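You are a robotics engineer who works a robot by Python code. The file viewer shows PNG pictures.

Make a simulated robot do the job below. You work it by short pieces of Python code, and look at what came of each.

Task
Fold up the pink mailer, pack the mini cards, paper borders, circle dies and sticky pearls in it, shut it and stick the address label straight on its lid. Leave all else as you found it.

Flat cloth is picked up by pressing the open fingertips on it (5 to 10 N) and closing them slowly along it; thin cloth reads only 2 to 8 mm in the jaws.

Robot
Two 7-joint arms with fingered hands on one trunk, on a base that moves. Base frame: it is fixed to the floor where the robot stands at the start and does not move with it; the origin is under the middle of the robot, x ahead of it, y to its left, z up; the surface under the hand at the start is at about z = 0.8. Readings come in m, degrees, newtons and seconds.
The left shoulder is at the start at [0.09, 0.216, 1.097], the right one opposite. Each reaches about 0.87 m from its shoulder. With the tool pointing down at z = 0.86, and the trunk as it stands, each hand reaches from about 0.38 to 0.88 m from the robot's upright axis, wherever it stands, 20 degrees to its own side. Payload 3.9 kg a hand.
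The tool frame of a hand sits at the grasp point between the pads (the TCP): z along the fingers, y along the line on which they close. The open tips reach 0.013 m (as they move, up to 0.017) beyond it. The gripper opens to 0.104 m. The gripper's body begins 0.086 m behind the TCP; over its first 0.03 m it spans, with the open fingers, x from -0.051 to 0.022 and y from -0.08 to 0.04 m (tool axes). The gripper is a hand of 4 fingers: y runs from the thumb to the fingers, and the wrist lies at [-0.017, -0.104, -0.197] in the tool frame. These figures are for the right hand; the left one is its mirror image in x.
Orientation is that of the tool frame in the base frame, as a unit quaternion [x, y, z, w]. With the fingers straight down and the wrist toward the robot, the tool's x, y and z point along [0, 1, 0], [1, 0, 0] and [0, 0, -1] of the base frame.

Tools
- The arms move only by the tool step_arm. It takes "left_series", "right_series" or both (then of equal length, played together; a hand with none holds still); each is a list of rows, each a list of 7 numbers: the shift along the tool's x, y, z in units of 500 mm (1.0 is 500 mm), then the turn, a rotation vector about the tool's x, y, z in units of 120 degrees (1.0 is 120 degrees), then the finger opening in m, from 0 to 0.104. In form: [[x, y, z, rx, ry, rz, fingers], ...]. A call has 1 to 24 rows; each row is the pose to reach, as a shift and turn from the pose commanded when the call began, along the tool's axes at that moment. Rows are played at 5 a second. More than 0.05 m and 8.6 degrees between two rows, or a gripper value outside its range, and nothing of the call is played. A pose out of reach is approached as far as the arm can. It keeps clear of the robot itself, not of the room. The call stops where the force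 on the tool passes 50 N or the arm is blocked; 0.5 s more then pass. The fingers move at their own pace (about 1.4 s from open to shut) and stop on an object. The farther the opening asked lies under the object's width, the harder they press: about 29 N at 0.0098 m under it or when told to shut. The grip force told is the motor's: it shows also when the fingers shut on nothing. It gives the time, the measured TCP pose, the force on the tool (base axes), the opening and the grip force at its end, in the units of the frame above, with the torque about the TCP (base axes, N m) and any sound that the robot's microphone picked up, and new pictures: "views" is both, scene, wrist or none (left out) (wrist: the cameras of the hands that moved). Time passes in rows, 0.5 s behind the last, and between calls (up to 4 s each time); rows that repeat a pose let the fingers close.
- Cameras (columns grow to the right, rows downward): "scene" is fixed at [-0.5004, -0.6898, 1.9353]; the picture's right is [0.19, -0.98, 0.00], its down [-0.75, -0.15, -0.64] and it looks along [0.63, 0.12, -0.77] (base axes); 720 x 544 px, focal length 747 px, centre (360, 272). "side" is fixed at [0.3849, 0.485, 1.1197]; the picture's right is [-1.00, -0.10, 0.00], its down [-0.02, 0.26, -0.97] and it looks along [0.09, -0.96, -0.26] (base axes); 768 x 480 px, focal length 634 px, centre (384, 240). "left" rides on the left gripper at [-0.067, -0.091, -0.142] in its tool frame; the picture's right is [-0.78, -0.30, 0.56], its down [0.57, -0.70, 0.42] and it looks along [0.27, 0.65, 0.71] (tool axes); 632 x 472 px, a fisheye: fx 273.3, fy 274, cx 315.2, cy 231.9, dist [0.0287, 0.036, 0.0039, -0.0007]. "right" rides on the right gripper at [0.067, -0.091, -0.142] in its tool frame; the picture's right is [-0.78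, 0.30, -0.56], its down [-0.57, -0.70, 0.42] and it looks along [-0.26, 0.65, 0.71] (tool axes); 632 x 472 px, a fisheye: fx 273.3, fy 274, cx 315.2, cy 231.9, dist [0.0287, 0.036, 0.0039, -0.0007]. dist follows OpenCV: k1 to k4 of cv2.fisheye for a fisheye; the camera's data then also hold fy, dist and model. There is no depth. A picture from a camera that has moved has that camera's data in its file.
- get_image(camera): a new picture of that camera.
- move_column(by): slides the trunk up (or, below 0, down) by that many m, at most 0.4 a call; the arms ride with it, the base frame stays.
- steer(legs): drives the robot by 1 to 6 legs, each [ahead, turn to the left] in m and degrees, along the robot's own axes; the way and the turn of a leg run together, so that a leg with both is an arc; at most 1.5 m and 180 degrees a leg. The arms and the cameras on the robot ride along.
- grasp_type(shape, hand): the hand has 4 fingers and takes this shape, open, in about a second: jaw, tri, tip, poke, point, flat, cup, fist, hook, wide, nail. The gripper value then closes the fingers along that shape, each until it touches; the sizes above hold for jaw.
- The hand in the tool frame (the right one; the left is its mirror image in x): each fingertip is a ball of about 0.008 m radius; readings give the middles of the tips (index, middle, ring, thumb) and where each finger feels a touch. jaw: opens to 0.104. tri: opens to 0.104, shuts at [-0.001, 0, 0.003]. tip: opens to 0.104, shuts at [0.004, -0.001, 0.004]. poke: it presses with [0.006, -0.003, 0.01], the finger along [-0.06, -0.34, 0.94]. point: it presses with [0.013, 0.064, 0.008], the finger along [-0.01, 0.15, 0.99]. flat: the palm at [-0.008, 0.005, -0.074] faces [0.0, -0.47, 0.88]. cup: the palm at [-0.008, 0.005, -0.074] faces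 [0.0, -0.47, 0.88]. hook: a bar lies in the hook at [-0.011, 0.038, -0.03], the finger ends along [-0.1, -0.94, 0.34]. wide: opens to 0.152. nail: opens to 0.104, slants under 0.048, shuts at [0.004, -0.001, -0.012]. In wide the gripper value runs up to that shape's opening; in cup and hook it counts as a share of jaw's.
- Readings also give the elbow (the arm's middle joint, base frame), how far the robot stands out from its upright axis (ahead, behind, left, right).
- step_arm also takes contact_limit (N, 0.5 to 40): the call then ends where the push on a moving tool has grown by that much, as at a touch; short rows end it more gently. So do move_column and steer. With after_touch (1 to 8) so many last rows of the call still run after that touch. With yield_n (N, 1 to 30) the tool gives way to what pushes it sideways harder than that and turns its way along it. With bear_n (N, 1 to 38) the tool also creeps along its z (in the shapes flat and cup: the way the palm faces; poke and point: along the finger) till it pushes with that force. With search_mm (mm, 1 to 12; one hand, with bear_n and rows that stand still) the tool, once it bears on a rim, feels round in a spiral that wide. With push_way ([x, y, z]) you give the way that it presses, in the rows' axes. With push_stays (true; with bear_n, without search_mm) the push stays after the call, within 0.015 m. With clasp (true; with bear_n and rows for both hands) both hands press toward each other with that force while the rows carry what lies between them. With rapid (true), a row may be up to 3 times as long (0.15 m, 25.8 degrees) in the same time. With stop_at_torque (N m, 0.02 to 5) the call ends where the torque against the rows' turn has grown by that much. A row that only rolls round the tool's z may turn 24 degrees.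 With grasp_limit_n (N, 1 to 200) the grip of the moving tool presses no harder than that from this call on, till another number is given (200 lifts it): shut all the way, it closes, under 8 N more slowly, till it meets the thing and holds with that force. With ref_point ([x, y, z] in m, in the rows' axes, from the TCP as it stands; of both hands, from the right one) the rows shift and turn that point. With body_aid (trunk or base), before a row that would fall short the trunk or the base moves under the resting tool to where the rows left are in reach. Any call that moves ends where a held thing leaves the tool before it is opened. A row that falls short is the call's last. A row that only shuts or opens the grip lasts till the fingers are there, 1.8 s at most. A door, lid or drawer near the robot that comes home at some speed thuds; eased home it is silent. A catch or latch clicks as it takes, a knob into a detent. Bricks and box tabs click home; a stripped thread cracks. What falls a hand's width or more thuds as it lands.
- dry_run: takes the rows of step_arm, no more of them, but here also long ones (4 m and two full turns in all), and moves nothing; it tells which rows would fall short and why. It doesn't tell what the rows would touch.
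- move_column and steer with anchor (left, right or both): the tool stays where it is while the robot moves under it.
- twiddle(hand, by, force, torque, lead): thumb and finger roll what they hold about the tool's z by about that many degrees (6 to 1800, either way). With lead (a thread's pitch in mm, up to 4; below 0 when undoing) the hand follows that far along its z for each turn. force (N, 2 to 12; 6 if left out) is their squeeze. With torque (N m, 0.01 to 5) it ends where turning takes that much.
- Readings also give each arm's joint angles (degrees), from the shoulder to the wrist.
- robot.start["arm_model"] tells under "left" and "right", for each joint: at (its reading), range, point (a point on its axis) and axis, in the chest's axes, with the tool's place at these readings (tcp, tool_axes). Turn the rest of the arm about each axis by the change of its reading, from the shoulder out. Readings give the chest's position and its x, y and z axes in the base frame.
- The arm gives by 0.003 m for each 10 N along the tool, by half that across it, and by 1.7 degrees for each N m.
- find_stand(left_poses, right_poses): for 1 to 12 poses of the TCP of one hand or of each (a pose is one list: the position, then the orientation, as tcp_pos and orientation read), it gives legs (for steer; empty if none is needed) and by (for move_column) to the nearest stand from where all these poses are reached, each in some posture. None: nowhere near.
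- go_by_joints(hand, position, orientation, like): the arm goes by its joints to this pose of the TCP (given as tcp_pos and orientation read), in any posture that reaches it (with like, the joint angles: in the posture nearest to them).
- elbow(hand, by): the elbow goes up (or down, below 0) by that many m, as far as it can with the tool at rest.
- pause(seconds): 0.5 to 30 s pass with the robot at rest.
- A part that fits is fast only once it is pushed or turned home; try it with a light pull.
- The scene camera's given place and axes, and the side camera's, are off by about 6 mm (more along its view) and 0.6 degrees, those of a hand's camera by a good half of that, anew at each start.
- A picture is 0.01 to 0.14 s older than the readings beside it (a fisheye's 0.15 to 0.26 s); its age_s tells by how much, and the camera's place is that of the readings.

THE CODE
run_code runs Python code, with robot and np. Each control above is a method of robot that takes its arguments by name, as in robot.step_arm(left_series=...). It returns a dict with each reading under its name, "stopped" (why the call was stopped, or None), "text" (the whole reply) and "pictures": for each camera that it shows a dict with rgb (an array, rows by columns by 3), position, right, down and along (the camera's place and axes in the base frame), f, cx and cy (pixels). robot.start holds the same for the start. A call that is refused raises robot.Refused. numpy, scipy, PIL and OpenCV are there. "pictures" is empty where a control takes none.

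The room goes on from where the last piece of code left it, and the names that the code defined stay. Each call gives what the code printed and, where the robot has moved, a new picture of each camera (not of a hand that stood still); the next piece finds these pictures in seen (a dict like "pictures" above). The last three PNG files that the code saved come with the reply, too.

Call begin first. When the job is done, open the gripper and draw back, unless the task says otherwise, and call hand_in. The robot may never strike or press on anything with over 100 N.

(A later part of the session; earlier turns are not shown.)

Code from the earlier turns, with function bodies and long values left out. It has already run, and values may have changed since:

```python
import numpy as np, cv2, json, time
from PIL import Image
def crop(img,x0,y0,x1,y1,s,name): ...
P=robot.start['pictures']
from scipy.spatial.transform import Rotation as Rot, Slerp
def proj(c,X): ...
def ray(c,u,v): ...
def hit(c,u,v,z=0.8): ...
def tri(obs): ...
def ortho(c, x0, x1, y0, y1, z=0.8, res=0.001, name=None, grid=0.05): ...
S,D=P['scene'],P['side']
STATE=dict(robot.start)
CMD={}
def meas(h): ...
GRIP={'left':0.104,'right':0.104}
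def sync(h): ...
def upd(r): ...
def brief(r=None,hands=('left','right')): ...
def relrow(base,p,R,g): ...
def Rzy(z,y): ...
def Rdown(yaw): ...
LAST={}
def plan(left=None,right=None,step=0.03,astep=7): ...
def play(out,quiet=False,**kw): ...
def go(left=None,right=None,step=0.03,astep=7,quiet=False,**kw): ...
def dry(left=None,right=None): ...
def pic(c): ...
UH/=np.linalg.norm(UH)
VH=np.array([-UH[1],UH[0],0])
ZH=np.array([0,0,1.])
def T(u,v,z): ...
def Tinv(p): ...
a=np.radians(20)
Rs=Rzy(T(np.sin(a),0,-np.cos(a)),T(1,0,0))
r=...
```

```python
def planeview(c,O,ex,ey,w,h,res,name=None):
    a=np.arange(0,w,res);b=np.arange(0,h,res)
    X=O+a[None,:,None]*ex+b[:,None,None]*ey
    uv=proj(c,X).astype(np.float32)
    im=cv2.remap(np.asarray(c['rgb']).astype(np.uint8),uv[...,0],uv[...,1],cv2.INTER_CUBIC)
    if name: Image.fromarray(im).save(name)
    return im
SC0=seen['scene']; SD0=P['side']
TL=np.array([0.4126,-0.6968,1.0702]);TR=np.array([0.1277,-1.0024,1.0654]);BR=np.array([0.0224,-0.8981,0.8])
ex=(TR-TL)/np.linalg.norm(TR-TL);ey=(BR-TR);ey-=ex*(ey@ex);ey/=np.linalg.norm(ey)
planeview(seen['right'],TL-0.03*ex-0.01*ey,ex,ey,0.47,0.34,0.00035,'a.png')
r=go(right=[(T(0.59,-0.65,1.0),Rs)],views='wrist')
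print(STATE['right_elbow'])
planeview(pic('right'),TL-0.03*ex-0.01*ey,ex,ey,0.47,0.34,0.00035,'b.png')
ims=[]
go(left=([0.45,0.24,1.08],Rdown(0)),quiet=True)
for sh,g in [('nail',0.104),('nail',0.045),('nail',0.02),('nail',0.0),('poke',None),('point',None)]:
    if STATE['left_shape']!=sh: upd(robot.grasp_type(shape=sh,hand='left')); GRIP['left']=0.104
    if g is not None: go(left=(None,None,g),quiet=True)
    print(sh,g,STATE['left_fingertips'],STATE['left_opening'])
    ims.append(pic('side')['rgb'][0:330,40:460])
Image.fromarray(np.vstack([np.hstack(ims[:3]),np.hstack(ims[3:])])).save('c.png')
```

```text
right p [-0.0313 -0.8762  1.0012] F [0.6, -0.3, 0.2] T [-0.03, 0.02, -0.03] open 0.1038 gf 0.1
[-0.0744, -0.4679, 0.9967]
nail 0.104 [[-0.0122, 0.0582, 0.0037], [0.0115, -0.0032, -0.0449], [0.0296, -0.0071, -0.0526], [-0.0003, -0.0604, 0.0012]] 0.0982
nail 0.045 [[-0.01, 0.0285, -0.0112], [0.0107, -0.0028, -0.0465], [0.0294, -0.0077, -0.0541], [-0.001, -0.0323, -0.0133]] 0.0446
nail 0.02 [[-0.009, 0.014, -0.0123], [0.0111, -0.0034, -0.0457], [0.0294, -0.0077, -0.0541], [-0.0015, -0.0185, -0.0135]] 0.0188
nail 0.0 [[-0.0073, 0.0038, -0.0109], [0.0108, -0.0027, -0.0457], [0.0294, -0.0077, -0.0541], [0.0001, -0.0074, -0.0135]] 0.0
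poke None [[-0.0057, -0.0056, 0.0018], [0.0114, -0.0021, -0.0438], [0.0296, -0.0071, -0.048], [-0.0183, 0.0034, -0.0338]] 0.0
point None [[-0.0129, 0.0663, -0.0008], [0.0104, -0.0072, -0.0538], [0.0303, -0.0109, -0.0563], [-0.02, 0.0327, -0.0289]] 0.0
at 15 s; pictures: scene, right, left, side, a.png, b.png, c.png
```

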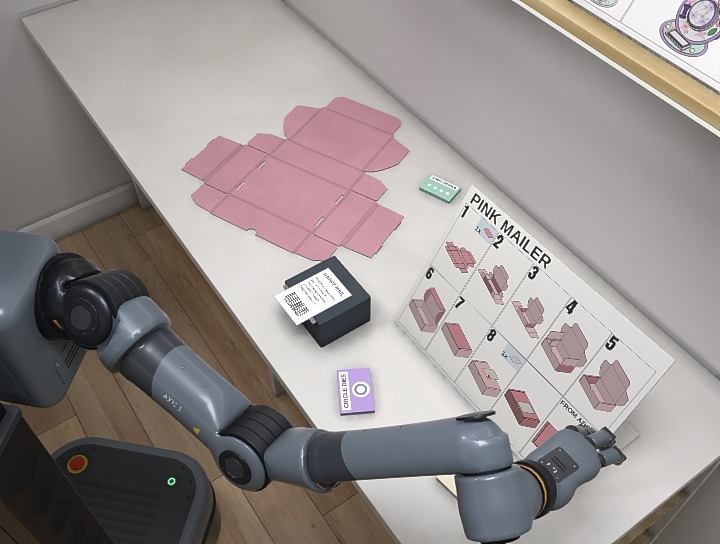

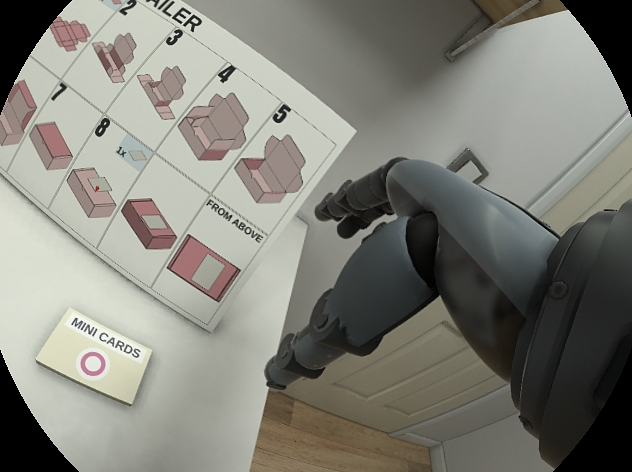

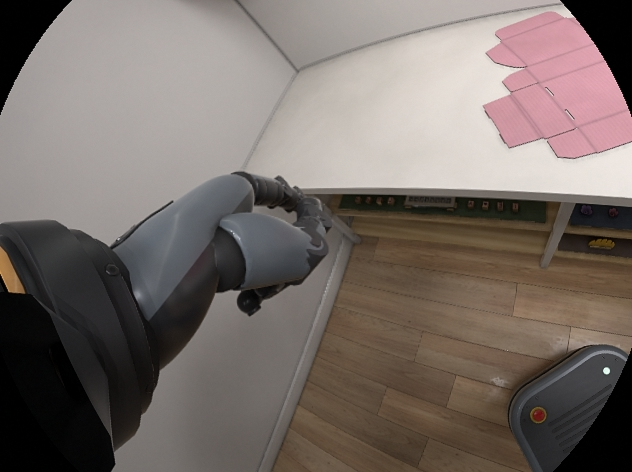

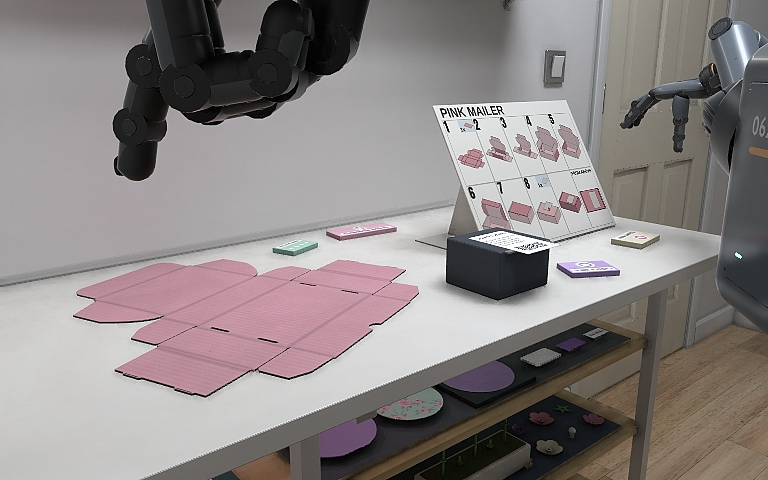

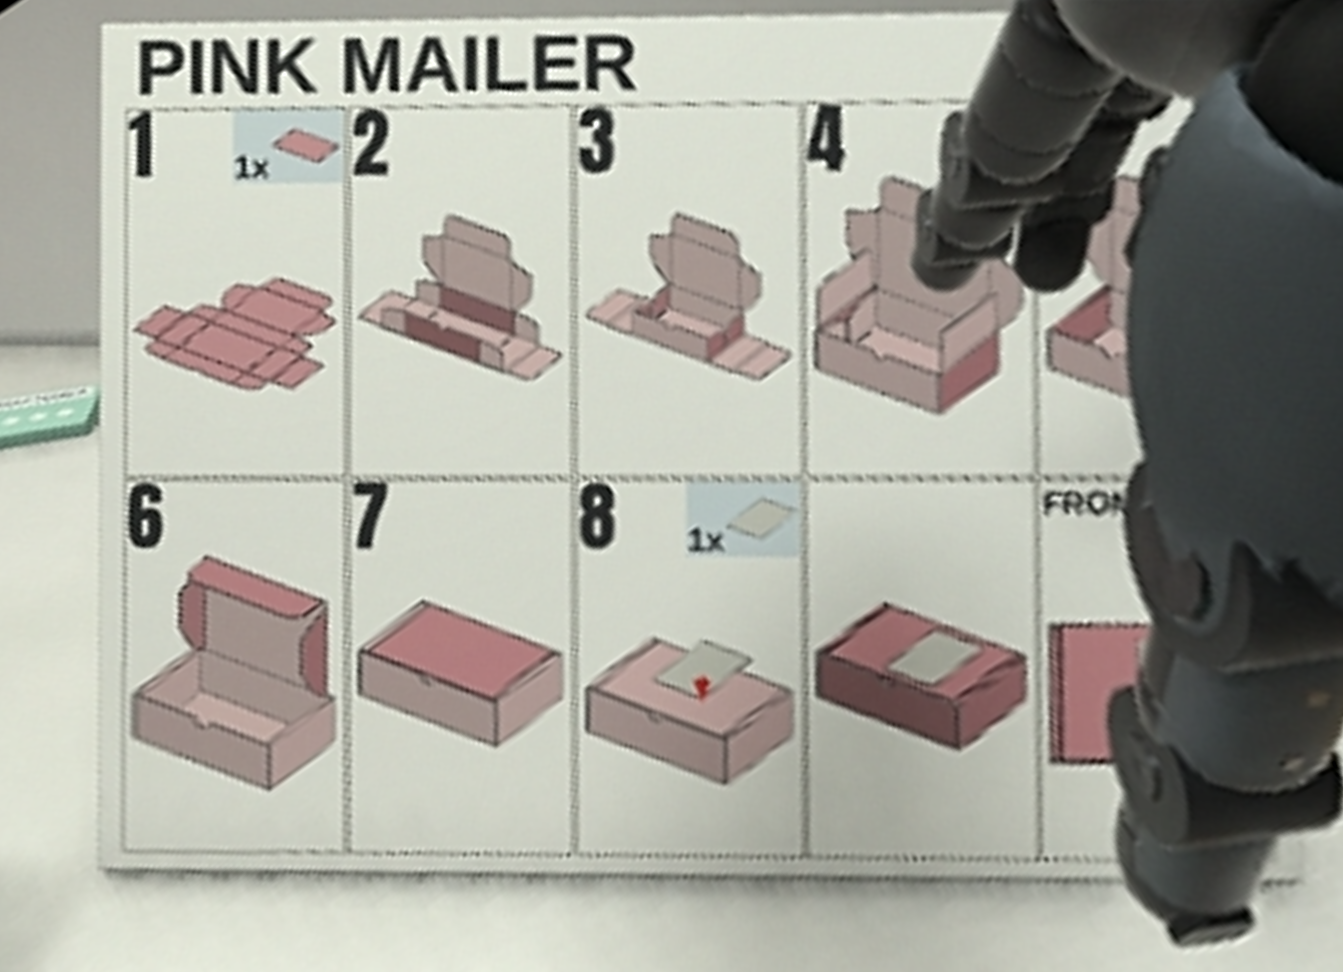

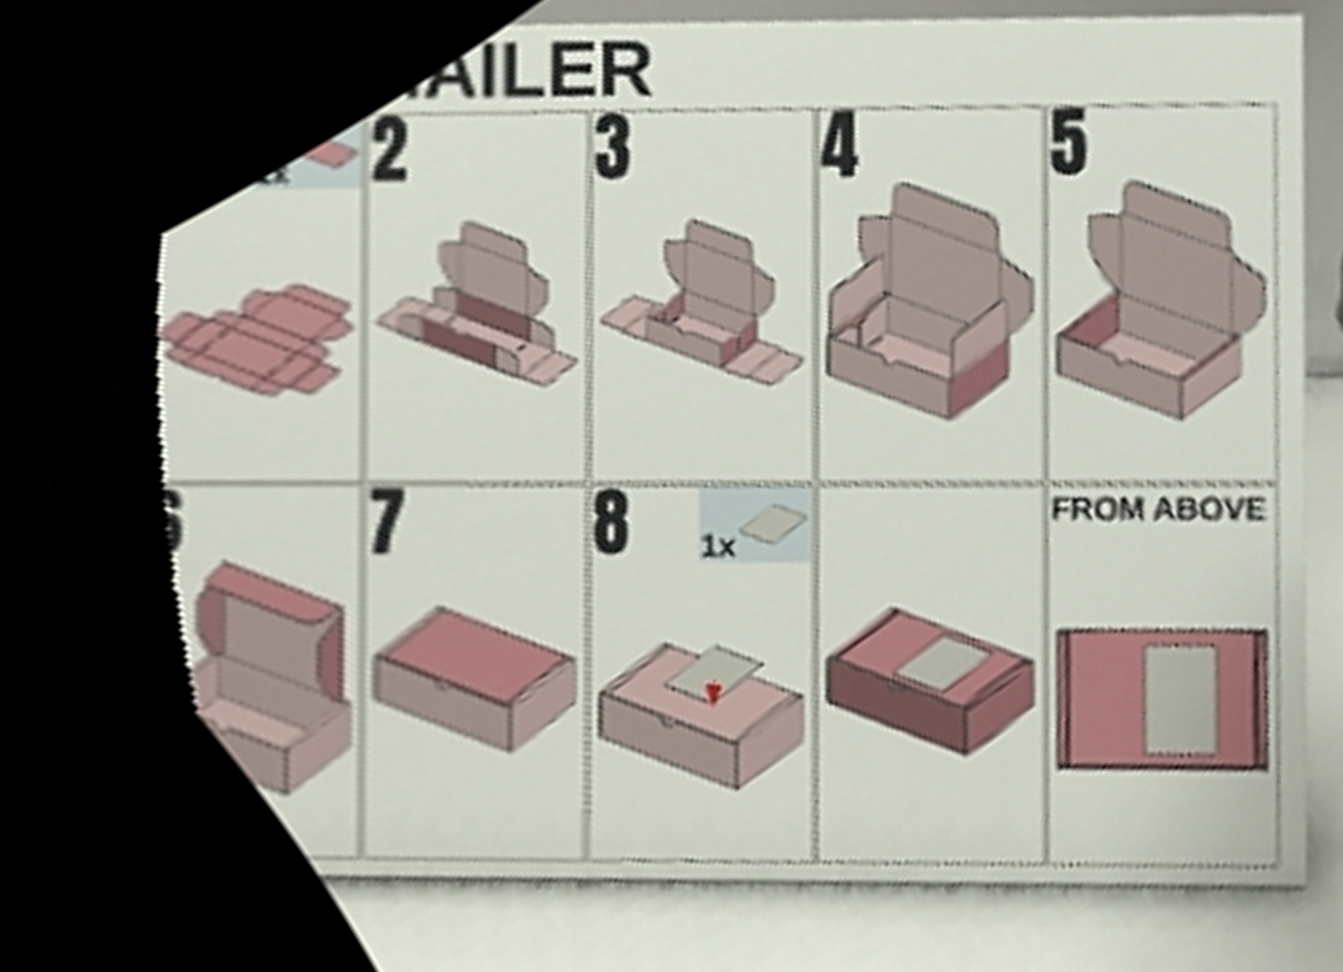

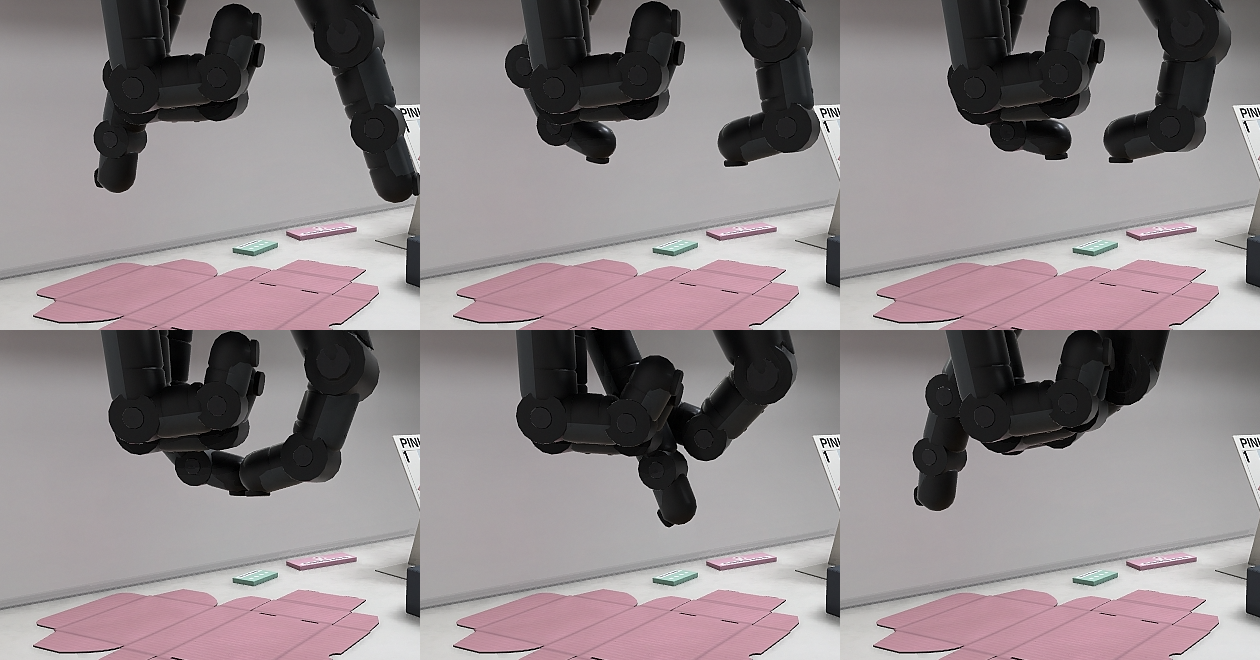

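```python
r=go(right=[(T(0.55,-0.45,1.06),Rs),(T(0.52,-0.15,1.08),Rdown(-30)),([0.45,-0.25,1.05],Rdown(0))],left=[([0.48,0.15,1.08],Rdown(0))])
print(STATE['right_elbow'],STATE['left_elbow'],STATE['stands out'])
```

```text
!! right off by 0.1346 m 13.8 deg
 144.1, 90.6, -105.6, 43.7]
right_elbow: [-0.0627, -0.4809, 1.0227]
right hand out of reach, approached as far as the arm can: row 20 (row 20: joint 4 at its end (1 is at the shoulder); short by 0.02 m and 2.0 degrees)
left joints allow a turn about the tool's z of: [30.0, -320.0]
right joints allow a turn about the tool's z of: [0.0, -120.0]
trunk travel left (down, up): [-0.525, 0.415]
robot x, y, heading: [0.0013, 0.0043, 0.1]
stands out: [0.553, 0.235, 0.527, 0.551]
chest position: [0.0001, 0.0008, 1.0738]
chest axes: [[1.0, 0.0001, 0.0004], [-0.0001, 1.0, 0.0001], [-0.0004, -0.0001, 1.0]]
left p [0.4809 0.1515 1.0799] F [0.2, 0.2, -0.6] T [0.01, 0.0, 0.0] open 0.0 gf 0.0
right p [ 0.2747 -0.4645  1.0792] F [0.4, 0.7, 0.4] T [-0.01, 0.0, -0.03] open 0.1038 gf 0.0
[-0.0627, -0.4809, 1.0227] [0.2185, 0.4605, 1.186] [0.553, 0.235, 0.527, 0.551]
at 20 s; pictures: scene, right, left, side
```

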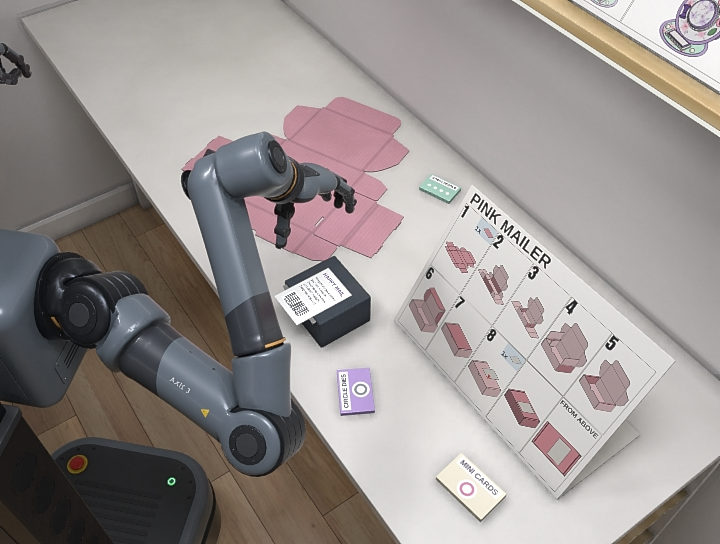

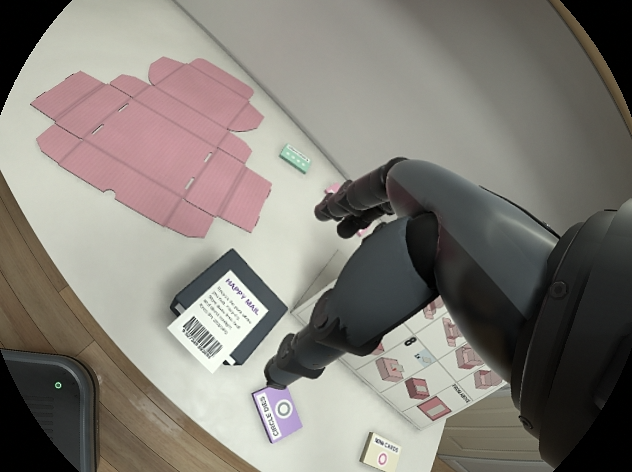

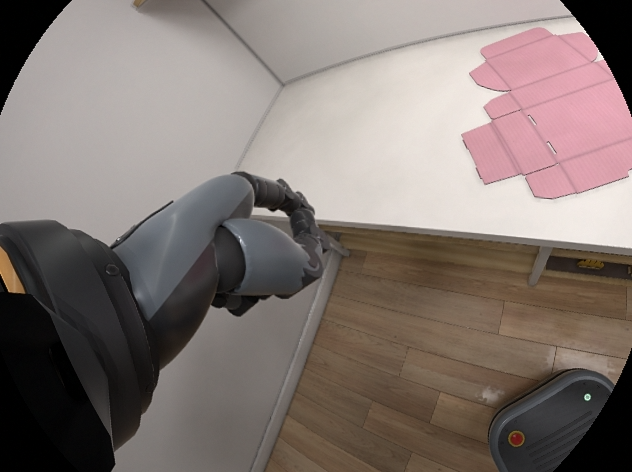

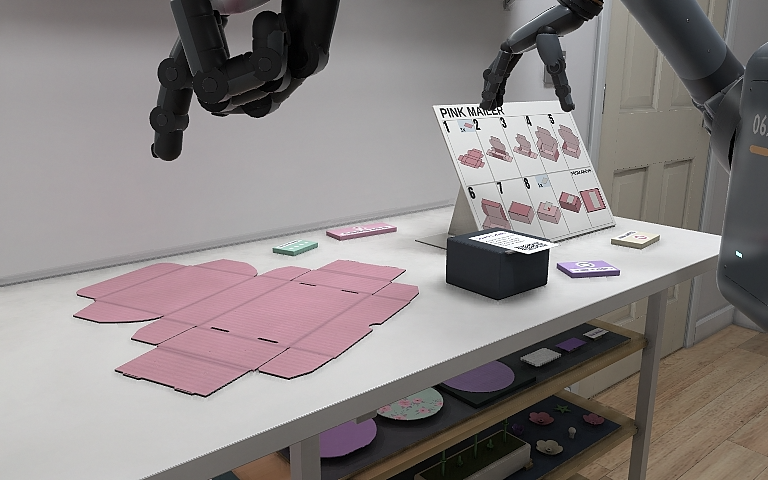

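```python
r=upd(robot.move_column(by=0.12)); sync('left');sync('right'); brief(r)
print(dry(right=[([0.45,-0.42,1.15],Rdown(0)),([0.55,-0.22,1.12],Rdown(10))],left=[([0.52,0.18,1.15],Rdown(0)),([0.55,0.22,1.12],Rdown(-10))])['text'])
r=go(right=[([0.45,-0.42,1.15],Rdown(0)),([0.55,-0.22,1.12],Rdown(10))],left=[([0.52,0.18,1.15],Rdown(0)),([0.55,0.22,1.12],Rdown(-10))])
r=upd(robot.steer(legs=[[0,45],[0.24,0],[0,-89.3]])); sync('left');sync('right'); print(r['text'])
```

```text
left p [0.4811 0.1501 1.198 ] F [0.3, -0.4, 1.1] T [-0.04, 0.03, 0.0] open 0.0 gf 0.0
right p [ 0.2749 -0.4646  1.1989] F [0.5, -0.9, 0.4] T [-0.01, -0.03, 0.01] open 0.1038 gf 0.0
every row is in reach
left fingertips at the last pose, as now bent (base frame): [[0.61, 0.196, 1.122], [0.545, 0.232, 1.178], [0.545, 0.251, 1.183], [0.576, 0.197, 1.149]]
right fingertips at the last pose, as now bent (base frame): [[0.606, -0.198, 1.12], [0.611, -0.221, 1.119], [0.615, -0.245, 1.122], [0.491, -0.231, 1.121]]
left p [0.5489 0.2195 1.1228] F [-0.2, 0.4, -0.2] T [0.01, -0.01, 0.04] open 0.0 gf 0.1
right p [ 0.5479 -0.2216  1.1207] F [-0.6, -0.4, 0.1] T [0.02, 0.0, -0.04] open 0.1038 gf 0.1
clock: 33.3
left_tcp_pos: [0.7164, -0.0632, 1.1216]
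left_orientation: [0.954, 0.3, 0.0, 0.002]
left_contact_force: [-0.5, -0.3, 0.0]
left_wrist_torque: [-0.02, -0.01, 0.0]
left_opening: 0.0
left_grip_force: 0.1
left_shape: point
left_fingertips: [[-0.0128, 0.063, -0.0005], [0.0105, -0.0061, -0.056], [0.03, -0.0102, -0.0612], [-0.0175, 0.03, -0.027]]
left_joint angles: [76.1, 91.2, -58.8, 107.7, -90.6, 65.1, -151.5]
left_elbow: [0.6448, 0.3712, 1.2779]
right_tcp_pos: [0.4068, -0.3768, 1.12]
right_orientation: [0.885, 0.465, 0.002, -0.001]
right_contact_force: [0.2, -0.2, -0.1]
right_wrist_torque: [0.03, -0.01, -0.01]
right_opening: 0.1038
right_grip_force: 0.0
right_shape: jaw
right_fingertips: [[0.012, 0.0588, 0.0029], [-0.01, 0.0602, 0.0047], [-0.0346, 0.0601, 0.0], [-0.0003, -0.0599, 0.0011]]
right_joint angles: [-44.9, 127.9, 56.2, 121.8, 90.9, -49.7, 49.9]
right_elbow: [-0.0321, -0.2602, 1.3474]
trunk travel left (down, up): [-0.645, 0.295]
robot x, y, heading: [0.1653, 0.1683, -44.7]
stands out: [0.629, 0.241, 0.552, 0.529]
chest position: [0.1714, 0.1664, 1.1918]
chest axes: [[0.7115, -0.7027, -0.0002], [0.7027, 0.7115, 0.0003], [-0.0001, -0.0003, 1.0]]
at 33 s; pictures: scene, right, left, side
```

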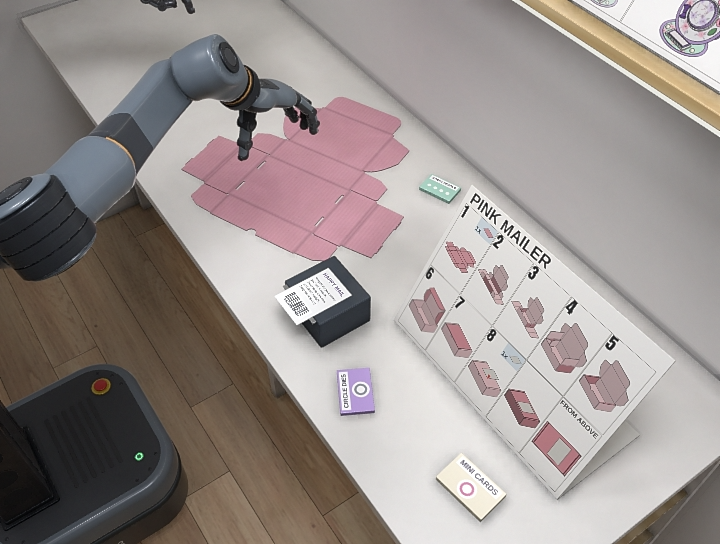

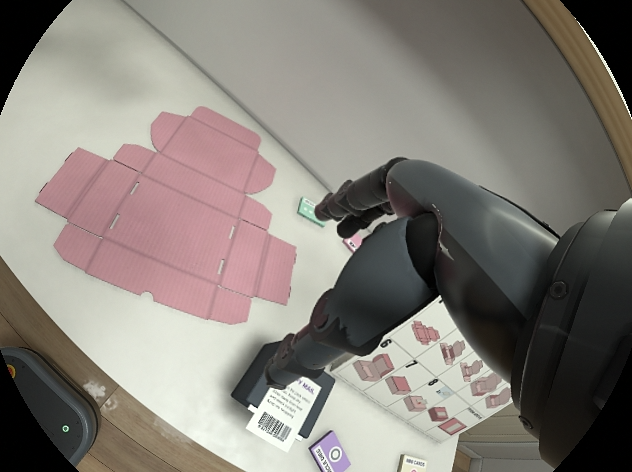

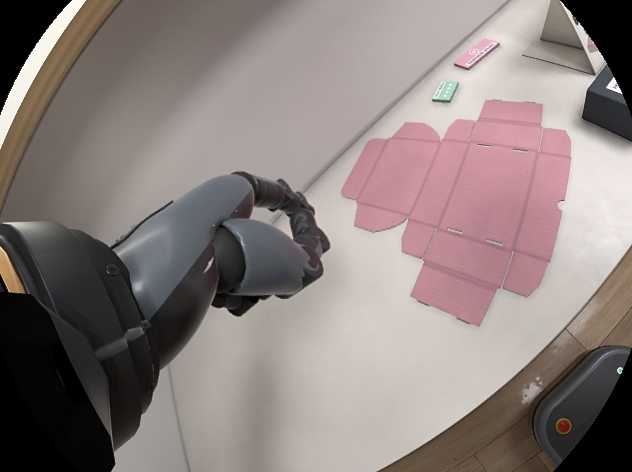

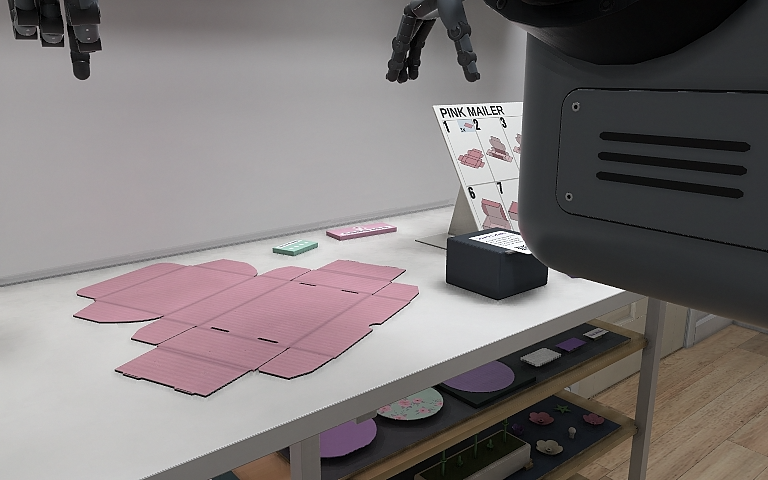

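```python
CAL=[]
PARK={'left':(T(0.55,0.52,1.08),Rdown(-54)),'right':(T(0.53,-0.02,1.10),Rdown(-34))}
upd(robot.grasp_type(shape='nail',hand='left'));upd(robot.grasp_type(shape='nail',hand='right'));GRIP['left']=GRIP['right']=0.1
go(left=PARK['left']+(0.045,),right=PARK['right']+(0.045,),quiet=True)
CAL+= [('left',pic('left')),('right',pic('right')),('scene',pic('scene')),('side',pic('side'))]
Ls=[(T(0.58,0.36,0.98),Rdown(-30)),(T(0.66,0.33,0.92),Rdown(-20)),(T(0.70,0.34,0.98),Rdown(-70)),(T(0.58,0.30,0.90),Rdown(-50))]
Rs_=[(T(0.58,0.06,0.99),Rdown(-50)),(T(0.68,0.10,0.93),Rdown(-30)),(T(0.68,0.09,0.99),Rdown(10)),(T(0.60,0.14,0.92),Rdown(-15))]
print(dry(left=Ls)['text'][:300]);print(dry(right=Rs_)['text'][:300])
for w in Ls:
    go(left=w); robot.pause(seconds=0.5); CAL.append(('left',pic('left'))); print(STATE['left_elbow'])
go(left=PARK['left'])
for w in Rs_:
    go(right=w); robot.pause(seconds=0.5); CAL.append(('right',pic('right'))); print(STATE['right_elbow'])
go(right=PARK['right'])
def orthoB(c,O,yaw,x0,x1,y0,y1,z=0.8015,res=0.0005,name=None,grid=0.02):
    a=np.radians(yaw);ex=np.array([np.cos(a),np.sin(a),0]);ey=np.array([-ex[1],ex[0],0])
    O3=np.array([O[0],O[1],z])
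    im=np.ascontiguousarray(planeview(c,O3+x1*ex+y1*ey,-ey,-ex,y1-y0,x1-x0,res))
    if grid:
        gxs=np.arange(np.ceil(x0/grid)*grid,x1,grid);gys=np.arange(np.ceil(y0/grid)*grid,y1,grid)
        for gx in gxs:
            r=int(round((x1-gx)/res)); cv2.putText(im,'%d'%round(gx*1000),(2,r+4),0,0.4,(0,0,255),1)
            for gy in gys: cv2.drawMarker(im,(int(round((y1-gy)/res)),r),(0,0,255),cv2.MARKER_CROSS,5,1)
        for gy in gys: cv2.putText(im,'%d'%round(gy*1000),(int(round((y1-gy)/res))-13,12),0,0.36,(0,0,255),1)
    if name: Image.fromarray(im).save(name)
    return im
orthoB(CAL[5][1],(0.607,-0.328),-20,-0.16,0.36,-0.27,0.27,name='a.png');
orthoB(CAL[9][1],(0.607,-0.328),-20,-0.16,0.36,-0.27,0.27,name='b.png');
```

```text
every row is in reach
left fingertips at the last pose, as now bent (base frame): [[0.636, -0.218, 0.912], [0.631, -0.181, 0.946], [0.643, -0.165, 0.954], [0.604, -0.167, 0.913]]
right hand would fall short: row 2, 3, 4 (row 2: joint 1, 2 at its end (1 is at the shoulder); short by 0.112 m and 18.0 degrees; another posture of the arm reaches the last pose; with body_aid the robot looks for a place from which the rows are in reach)
right fingertips at the last pose, as now be
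left p [ 0.6671 -0.1492  0.9785] F [0.1, -0.2, -0.2] T [0.01, -0.02, -0.03] open 0.0451 gf 0.0
[0.6803, 0.2447, 1.2203]
left p [ 0.7024 -0.2261  0.9198] F [-0.1, 0.3, -0.4] T [0.0, 0.04, 0.01] open 0.0451 gf 0.1
[0.6621, 0.1565, 1.182]
left p [ 0.7381 -0.2457  0.981 ] F [-0.5, -1.1, -0.1] T [0.0, 0.02, 0.05] open 0.0451 gf 0.1
[0.669, 0.1967, 1.1841]
left p [ 0.6238 -0.189   0.9012] F [0.8, 0.6, 0.0] T [0.01, 0.0, 0.03] open 0.0451 gf 0.0
[0.6764, 0.2183, 1.1753]
left p [ 0.7584 -0.0096  1.0806] F [-0.1, 0.0, -0.1] T [-0.03, -0.02, 0.0] open 0.0451 gf 0.0
right p [ 0.4588 -0.3602  0.9896] F [0.3, -0.7, 0.0] T [-0.04, -0.02, 0.0] open 0.0451 gf 0.2
[0.0639, -0.2806, 1.3467]
!! right off by 0.1105 m 18.2 deg
-0.0305, -0.0137]]
right_joint angles: [-65.8, 147.1, 55.6, 116.2, 60.9, -44.7, 90.2]
right_elbow: [0.0681, -0.2856, 1.3325]
right hand out of reach, approached as far as the arm can: row 1 (row 1: joint 1, 2 at its end (1 is at the shoulder); short by 0.014 m and 2.0 degrees)
right joints allow a turn about the tool's z of: [0.0, -30.0]
trunk travel left (down, up): [-0.645, 0.295]
robot x, y, heading: [0.1653, 0.1682, -44.7]
stands out: [0.654, 0.241, 0.567, 0.475]
chest position: [0.1709, 0.1676, 1.1933]
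chest axes: [[0.7118, -0.7024, -0.0004], [0.7024, 0.7118, 0.0], [0.0003, -0.0002, 1.0]]
right p [ 0.4677 -0.3669  0.9848] F [-1.2, 0.2, -0.2] T [0.01, 0.0, 0.01] open 0.0451 gf 0.1
[0.0681, -0.2856, 1.3325]
!! right off by 0.0853 m 51.3 deg
0.0305, -0.0137]]
right_joint angles: [-65.9, 146.8, 55.1, 114.2, 62.3, -38.9, 82.4]
right_elbow: [0.0657, -0.2878, 1.33]
right hand out of reach, approached as far as the arm can: row 2 (row 2: joint 1, 2 at its end (1 is at the shoulder); short by 0.011 m and 6.0 degrees)
right joints allow a turn about the tool's z of: [0.0, -20.0]
trunk travel left (down, up): [-0.645, 0.295]
robot x, y, heading: [0.1653, 0.1682, -44.7]
stands out: [0.662, 0.241, 0.566, 0.477]
chest position: [0.1707, 0.1673, 1.1933]
chest axes: [[0.7118, -0.7024, -0.0004], [0.7024, 0.7118, 0.0003], [0.0001, -0.0005, 1.0]]
right p [ 0.4747 -0.3698  0.9858] F [-0.2, -0.5, -0.2] T [0.01, 0.01, 0.01] open 0.0451 gf 0.0
[0.0657, -0.2878, 1.33]
!! right off by 0.0968 m 25.6 deg
 -0.0305, -0.0137]]
right_joint angles: [-66.1, 146.8, 55.0, 114.4, 61.8, -38.4, 82.2]
right_elbow: [0.0649, -0.2864, 1.3288]
right hand out of reach, approached as far as the arm can: row 1 (row 1: joint 1, 2 at its end (1 is at the shoulder); short by 0.023 m and 6.0 degrees)
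right joints allow a turn about the tool's z of: [0.0, -20.0]
trunk travel left (down, up): [-0.645, 0.295]
robot x, y, heading: [0.1653, 0.1682, -44.7]
stands out: [0.66, 0.241, 0.567, 0.477]
chest position: [0.1707, 0.1677, 1.1933]
chest axes: [[0.7118, -0.7024, -0.0002], [0.7024, 0.7118, 0.0], [0.0001, -0.0002, 1.0]]
right p [ 0.4746 -0.3679  0.9849] F [-0.3, -0.7, 0.2] T [0.0, 0.01, 0.01] open 0.0451 gf 0.1
[0.0649, -0.2864, 1.3288]
right p [ 0.3666 -0.384   1.0995] F [-0.3, 0.9, 0.6] T [0.02, -0.01, 0.01] open 0.0451 gf 0.1
at 57 s; pictures: scene, right, left, side, a.png, b.png
```

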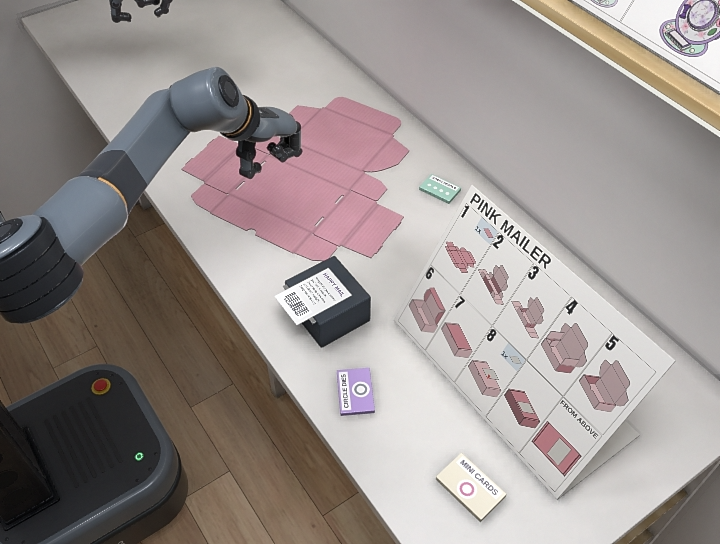

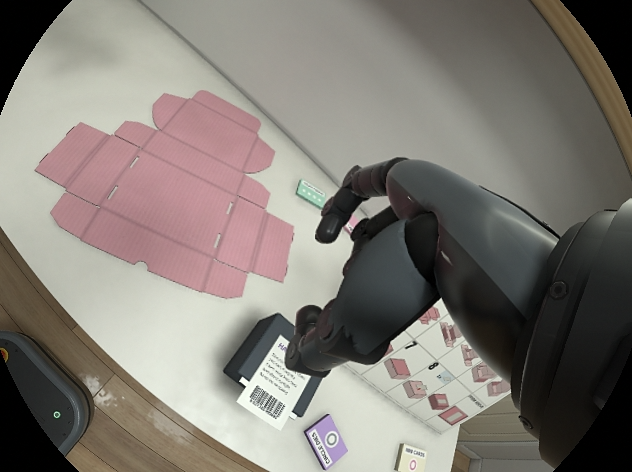

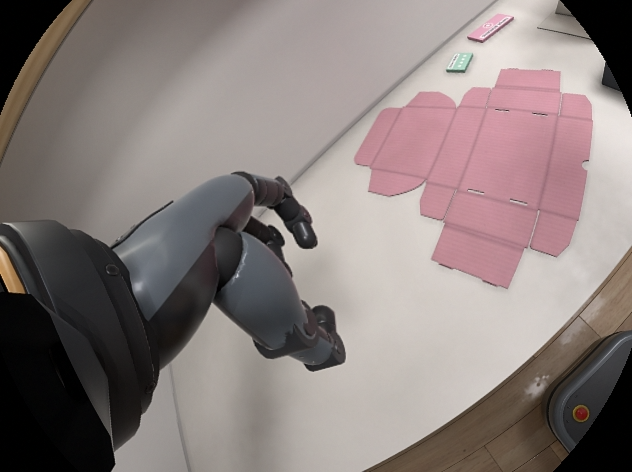

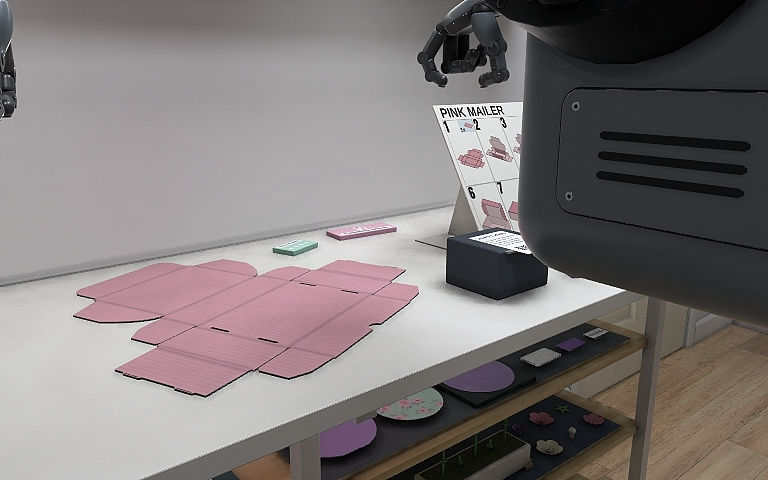

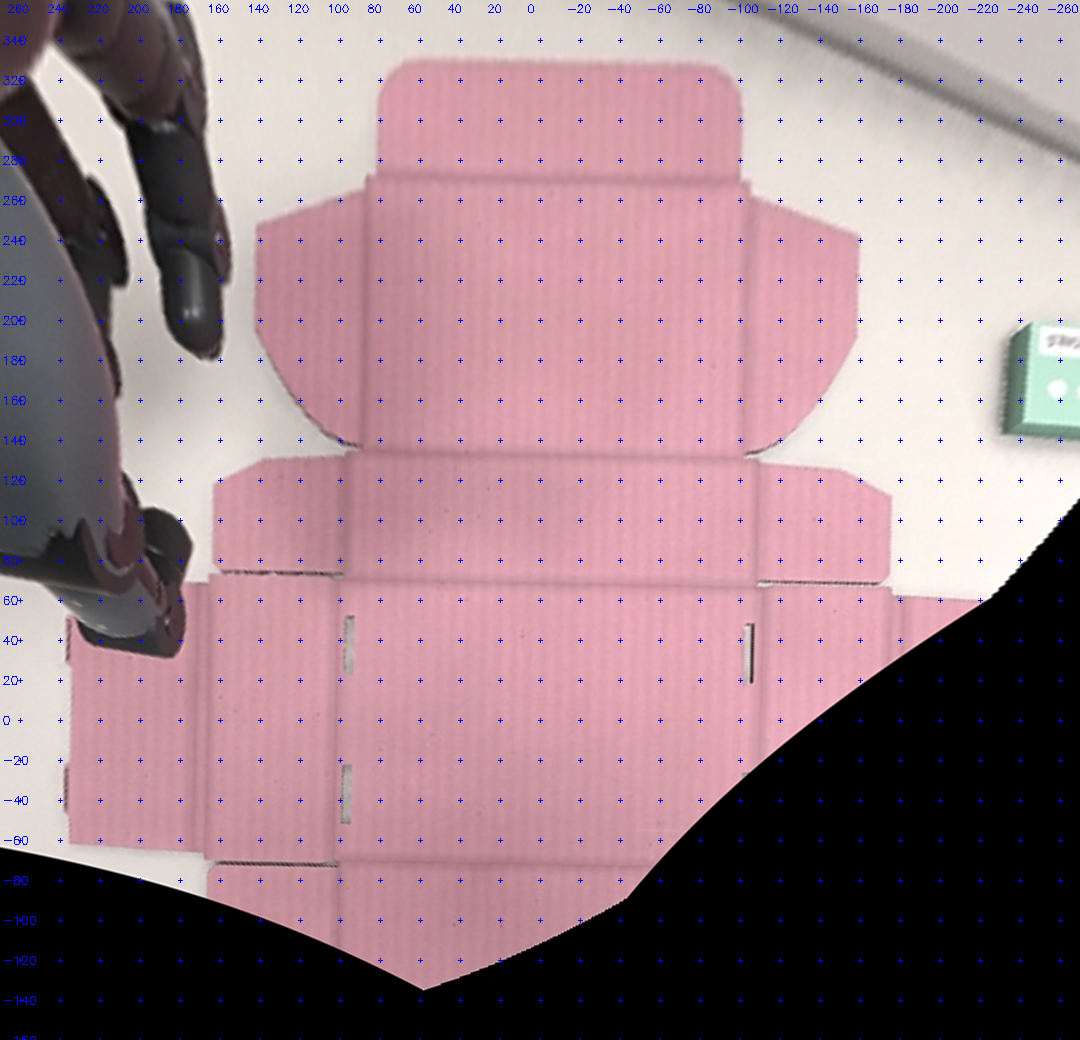

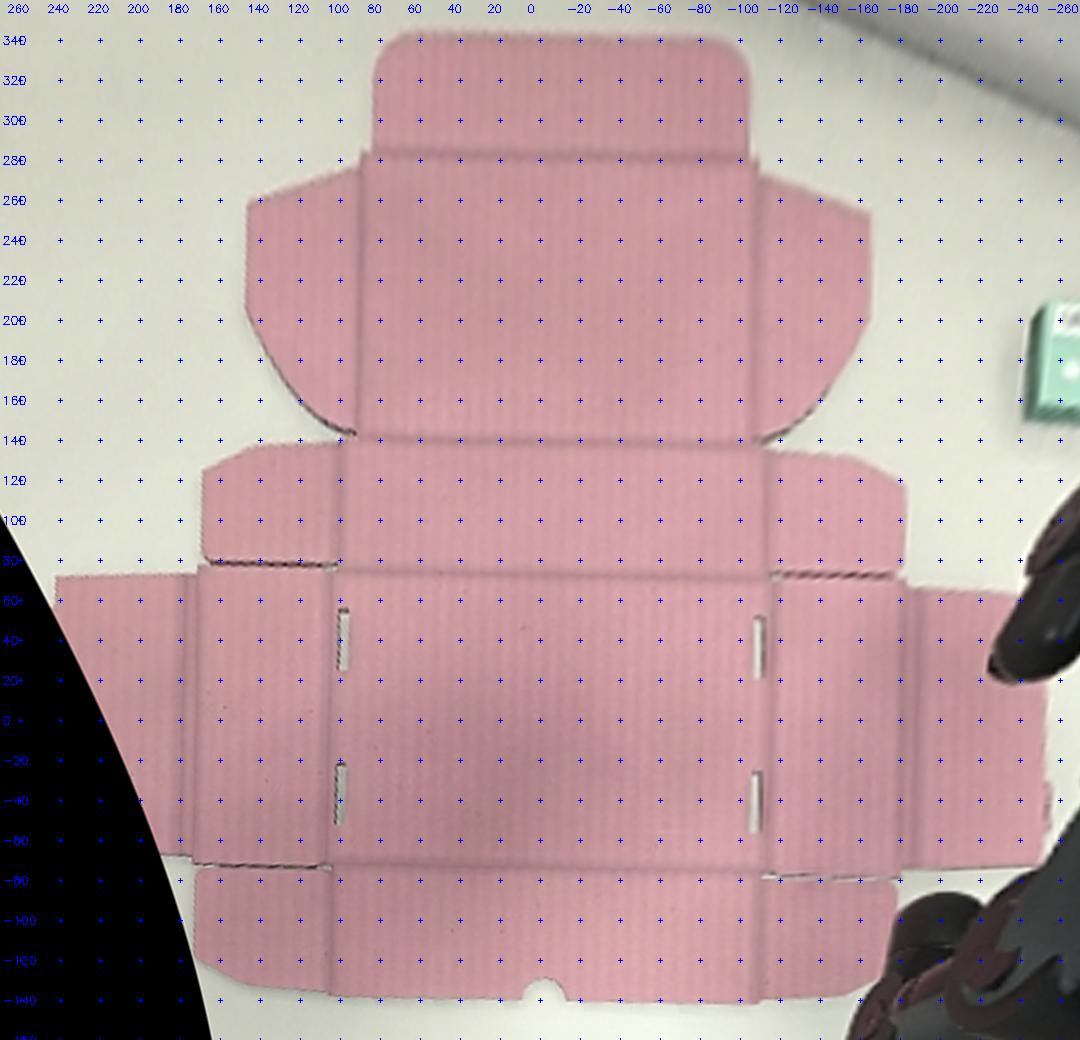

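```python
from scipy.optimize import least_squares
AM=robot.start['arm_model']
def rodr(a,t):
    K=np.array([[0,-a[2],a[1]],[a[2],0,-a[0]],[-a[1],a[0],0]]); return np.eye(3)+np.sin(t)*K+(1-np.cos(t))*K@K
_AM={h:dict(at=np.array(AM[h]['at']),pt=np.array(AM[h]['point']),ax=np.array(AM[h]['axis'])/np.linalg.norm(AM[h]['axis'],axis=1)[:,None],rg=np.array(AM[h]['range']),tcp=np.array(AM[h]['tcp']),R=Rot.from_matrix(np.array(AM[h]['tool_axes']).T).as_matrix()) for h in AM}
def chest(): return np.array(STATE['chest position']),np.array(STATE['chest axes']).T
def fk(h,q,ch=None):
    m=_AM[h]; cp,cR=ch or chest(); R=cR.copy();t=cp.copy(); pts=[];axs=[]
    for i in range(7):
        pts.append(R@m['pt'][i]+t);axs.append(R@m['ax'][i])
        Ri=rodr(m['ax'][i],np.radians(q[i]-m['at'][i])); t=t+R@(m['pt'][i]-Ri@m['pt'][i]); R=R@Ri
    return R@m['tcp']+t,R@m['R'],np.array(pts),np.array(axs)
def ik(h,p,R,q0,ch=None,center=0.0,it=60):
    m=_AM[h];q=np.array(q0,float);Rm=R.as_matrix();lo,hi=m['rg'].T;mid=(lo+hi)/2;half=(hi-lo)/2
    for k in range(it):
        pp,RR,pts,axs=fk(h,q,ch)
        e=np.r_[p-pp,0.3*Rot.from_matrix(Rm@RR.T).as_rotvec()]
        J=np.vstack([np.cross(axs,pp-pts).T,0.3*axs.T])
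        Ji=J.T@np.linalg.inv(J@J.T+1e-5*np.eye(6)); dq=Ji@e
        if center and k<it-10:
            x=(q-mid)/half; dq+=(np.eye(7)-Ji@J)@(-center*x**5)
        elif np.linalg.norm(e)<1e-4: break
        n=np.abs(dq).max()
        if n>0.3: dq*=0.3/n
        q=np.clip(q+np.degrees(dq),lo,hi)
    pp,RR,pts,axs=fk(h,q,ch)
    err=np.linalg.norm(np.r_[p-pp,0.3*Rot.from_matrix(Rm@RR.T).as_rotvec()])
    return q,err,float(np.min(np.minimum(q-lo,hi-q))),pts
for h in ('left','right'):
    p,R,pts,_=fk(h,STATE[h+'_joint angles']);print(h,p,STATE[h+'_tcp_pos'],pts[3],STATE[h+'_elbow'],STATE[h+'_joint angles'])
rng=np.random.default_rng(0)
def sols(h,p,R,n=30,ch=None):
    out=[];lo,hi=_AM[h]['rg'].T
    for i in range(n):
        q,e,mg,pts=ik(h,np.asarray(p),R,rng.uniform(lo,hi),ch,center=0.3,it=70)
        if e<1e-3 and not any(np.abs(q-o[0]).max()<35 for o in out): out.append((q,mg,pts))
    return sorted(out,key=lambda o:-o[1])
for yaw in (-30,0,45,90,135):
    print('yaw rel',yaw)
    for q,mg,pts in sols('right',T(0.62,0.22,0.82),Rdown(-44.3+yaw)): print('  ',np.round(q),round(mg),Tinv(pts[3]))
```

```text
left [ 0.7577 -0.0086  1.0801] [0.759, -0.0095, 1.079] [0.6224 0.4164 1.2804] [0.6247, 0.4187, 1.2797] [66.3, 101.0, -59.4, 108.8, -86.4, 54.9, -160.0]
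right [ 0.3654 -0.3836  1.1006] [0.3666, -0.384, 1.0995] [-0.0726 -0.2564  1.3265] [-0.0738, -0.2595, 1.3257] [-41.4, 119.0, 49.7, 127.3, 87.3, -49.5, 46.1]
yaw rel -30
   [  89.   25. -104.   70. -117.   67.  -74.] 43 [0.3845 0.0071 1.2065]
   [ 63.  27. -83.  86.  32. -85. 110.] 30 [ 0.3513 -0.0406  1.0871]
   [ 36.   6. -46.  77.  -7. -91.  81.] 24 [0.2662 0.0272 0.9692]
   [  26.  -12.  -10.   85.  147.   85. -135.] 11 [0.2194 0.0924 0.95  ]
yaw rel 0
   [ 49.  31. -68.  92.  21. -70.  75.] 45 [ 0.3109 -0.0792  1.0391]
   [  87.   35. -103.   79. -123.   48.  -97.] 41 [ 0.3775 -0.0431  1.2115]
yaw rel 45
   [ 67.  45. -88.  93.  55. -33.  34.] 51 [ 0.3414 -0.1149  1.1382]
   [ 35.  24. -42.  90.  40. -61.   4.] 47 [ 0.271  -0.0657  0.9888]
   [  92.   40. -124.   91.   42.  -10.   72.] 23 [ 0.37   -0.067   1.2342]
   [  34.   20.  -23.   74. -135.   63.  158.] 14 [ 0.2703 -0.0508  0.9829]
   [ 112.   16. -147.   74. -135.  -10.  -79.] 0 [0.3699 0.0676 1.2964]
yaw rel 90
   [ 56.  30. -56.  70.  91. -63. -53.] 52 [ 0.3388 -0.064   1.075 ]
   [ 70.  33. -90.  50. -44.  52.  97.] 48 [ 0.3614 -0.0583  1.1265]
   [ 56.  26. -53.  46. -82.  66. 103.] 44 [ 0.3394 -0.0464  1.0661]
   [ 102.   15. -144.   51. -153.  -47. -100.] 3 [0.3809 0.0614 1.2417]
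yaw rel 135
at 57 s; pictures: none, as the robot has not moved
```

```python
HD=-44.3
PARK={'left':(T(0.56,0.50,1.05),Rdown(HD-25)),'right':(T(0.56,0.02,1.05),Rdown(HD+25))}
for h in ('right','left'):
    q,e,mg,pts=ik(h,*PARK[h],[55,40,-70,95,40,-55,50],center=0.2)
    print(h,np.round(q),e,mg,Tinv(pts[3]))
    ss=sols(h,*PARK[h])
    for q,mg,pts in ss: print('  ',np.round(q),round(mg),Tinv(pts[3]))
```

```text
right [ 51.  88. -45. 127.  77. -57.  32.] 2.0883258911055945e-06 17.221967583809203 [ 0.1923 -0.2525  1.2254]
   [ 30.  60. -15. 125.  62. -82.  24.] 19 [ 0.2148 -0.2186  1.0867]
   [ 76.  93. -74. 128.  80. -48.  34.] 16 [ 0.188  -0.246   1.2748]
   [-41. 135.  39. 120.  99. -29.  31.] 12 [ 0.1763 -0.1886  1.3667]
   [  30.   19.    2.  121.   33. -110.    1.] 5 [ 0.2537 -0.0631  0.9738]
   [  61.   88.  -54.  106.  -87.   54. -171.] 1 [ 0.2008 -0.2475  1.2413]
   [  30.   35.    9.  107. -132.  100.  172.] 0 [ 0.2444 -0.1378  1.0092]
   [137. -23. 146. 126. 118.  75.  77.] 0 [0.2662 0.2364 1.3198]
   [133. -23. 135. 106. -70. -76. -82.] 0 [0.2745 0.2314 1.315 ]
left [ 47.  95. -43. 125.  84. -53.  25.] 1.8828492819458446e-06 18.619486825779816 [0.1677 0.737  1.244 ]
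   [ 27.  77. -15. 124.  74. -69.  22.] 20 [0.1805 0.7326 1.1512]
   [ 71.  99. -70. 126.  86. -47.  26.] 18 [0.1658 0.7308 1.2781]
   [-37. 130.  34. 119. 104. -31.  21.] 17 [0.1613 0.6831 1.3572]
   [130. -19. 139. 125. 117.  80.  73.] 4 [0.2945 0.2629 1.3127]
   [126. -19. 127. 105. -68. -81. -86.] 4 [0.3025 0.2677 1.3042]
   [  26.   45.    9.  104. -122.   94.  171.] 1 [0.2235 0.6588 1.0325]
at 57 s; pictures: none, as the robot has not moved
```

```python
PARK={'left':(T(0.60,0.48,1.03),Rdown(HD-25)),'right':(T(0.60,0.02,1.03),Rdown(HD+25))}
def gj(h,p,R,like):
    r=upd(robot.go_by_joints(hand=h,position=[float(x) for x in p],orientation=[float(x) for x in R.as_quat()],like=[float(x) for x in like]))
    sync(h); brief(r,[h]); print(STATE[h+'_joint angles'],Tinv(STATE[h+'_elbow'])); return r
for h in ('right','left'):
    q,e,mg,pts=ik(h,*PARK[h],[55,55,-60,110,60,-60,40],center=0.1); print(np.round(q),mg)
    gj(h,*PARK[h],q)
print(dry(right=Rs_)['text'][:200])
for w in Rs_[1:]:
    go(right=w); robot.pause(seconds=0.5); CAL.append(('right',pic('right'))); print(STATE['right_joint angles'])
go(right=PARK['right'])
print(len(CAL))
```

```text
[ 53.  80. -48. 118.  73. -58.  29.] 26.096812670835277
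right p [ 0.4437 -0.4054  1.0308] F [-0.4, 0.5, -0.2] T [0.01, 0.03, -0.01] open 0.0451 gf 0.1
[49.7, 77.9, -45.3, 118.0, 71.4, -59.2, 28.8] [ 0.2263 -0.239   1.1965]
[ 50.  83. -47. 118.  76. -56.  26.] 26.190429009347895
left p [ 0.7646 -0.0761  1.03  ] F [0.3, -0.7, 0.3] T [-0.02, 0.0, 0.0] open 0.0451 gf 0.1
[49.0, 82.6, -45.8, 117.8, 75.2, -56.2, 26.0] [0.2131 0.7235 1.2087]
every row is in reach
right fingertips at the last pose, as now bent (base frame): [[0.557, -0.316, 0.931], [0.521, -0.328, 0.965], [0.512, -0.345, 0.973], [0.497, -0.309, 0.933]]
right p [ 0.5558 -0.4029  0.931 ] F [-0.8, -0.1, 1.0] T [-0.02, 0.02, 0.01] open 0.0451 gf 0.0
[54.1, 51.0, -58.0, 96.4, 47.4, -60.1, 44.3]
right p [ 0.5489 -0.4099  0.9906] F [-0.8, -0.4, -0.2] T [0.01, -0.01, -0.03] open 0.0451 gf 0.1
[61.3, 54.1, -51.0, 87.2, 87.9, -60.7, -15.3]
right p [ 0.5267 -0.3166  0.9216] F [0.2, 0.4, -0.1] T [0.01, 0.02, -0.01] open 0.0451 gf 0.1
[48.0, 57.0, -58.3, 113.2, 47.1, -57.4, 39.9]
right p [ 0.4446 -0.4043  1.0301] F [-0.8, 0.5, -0.7] T [0.0, 0.03, -0.01] open 0.0451 gf 0.0
15
at 73 s; pictures: scene, right, left, side
```

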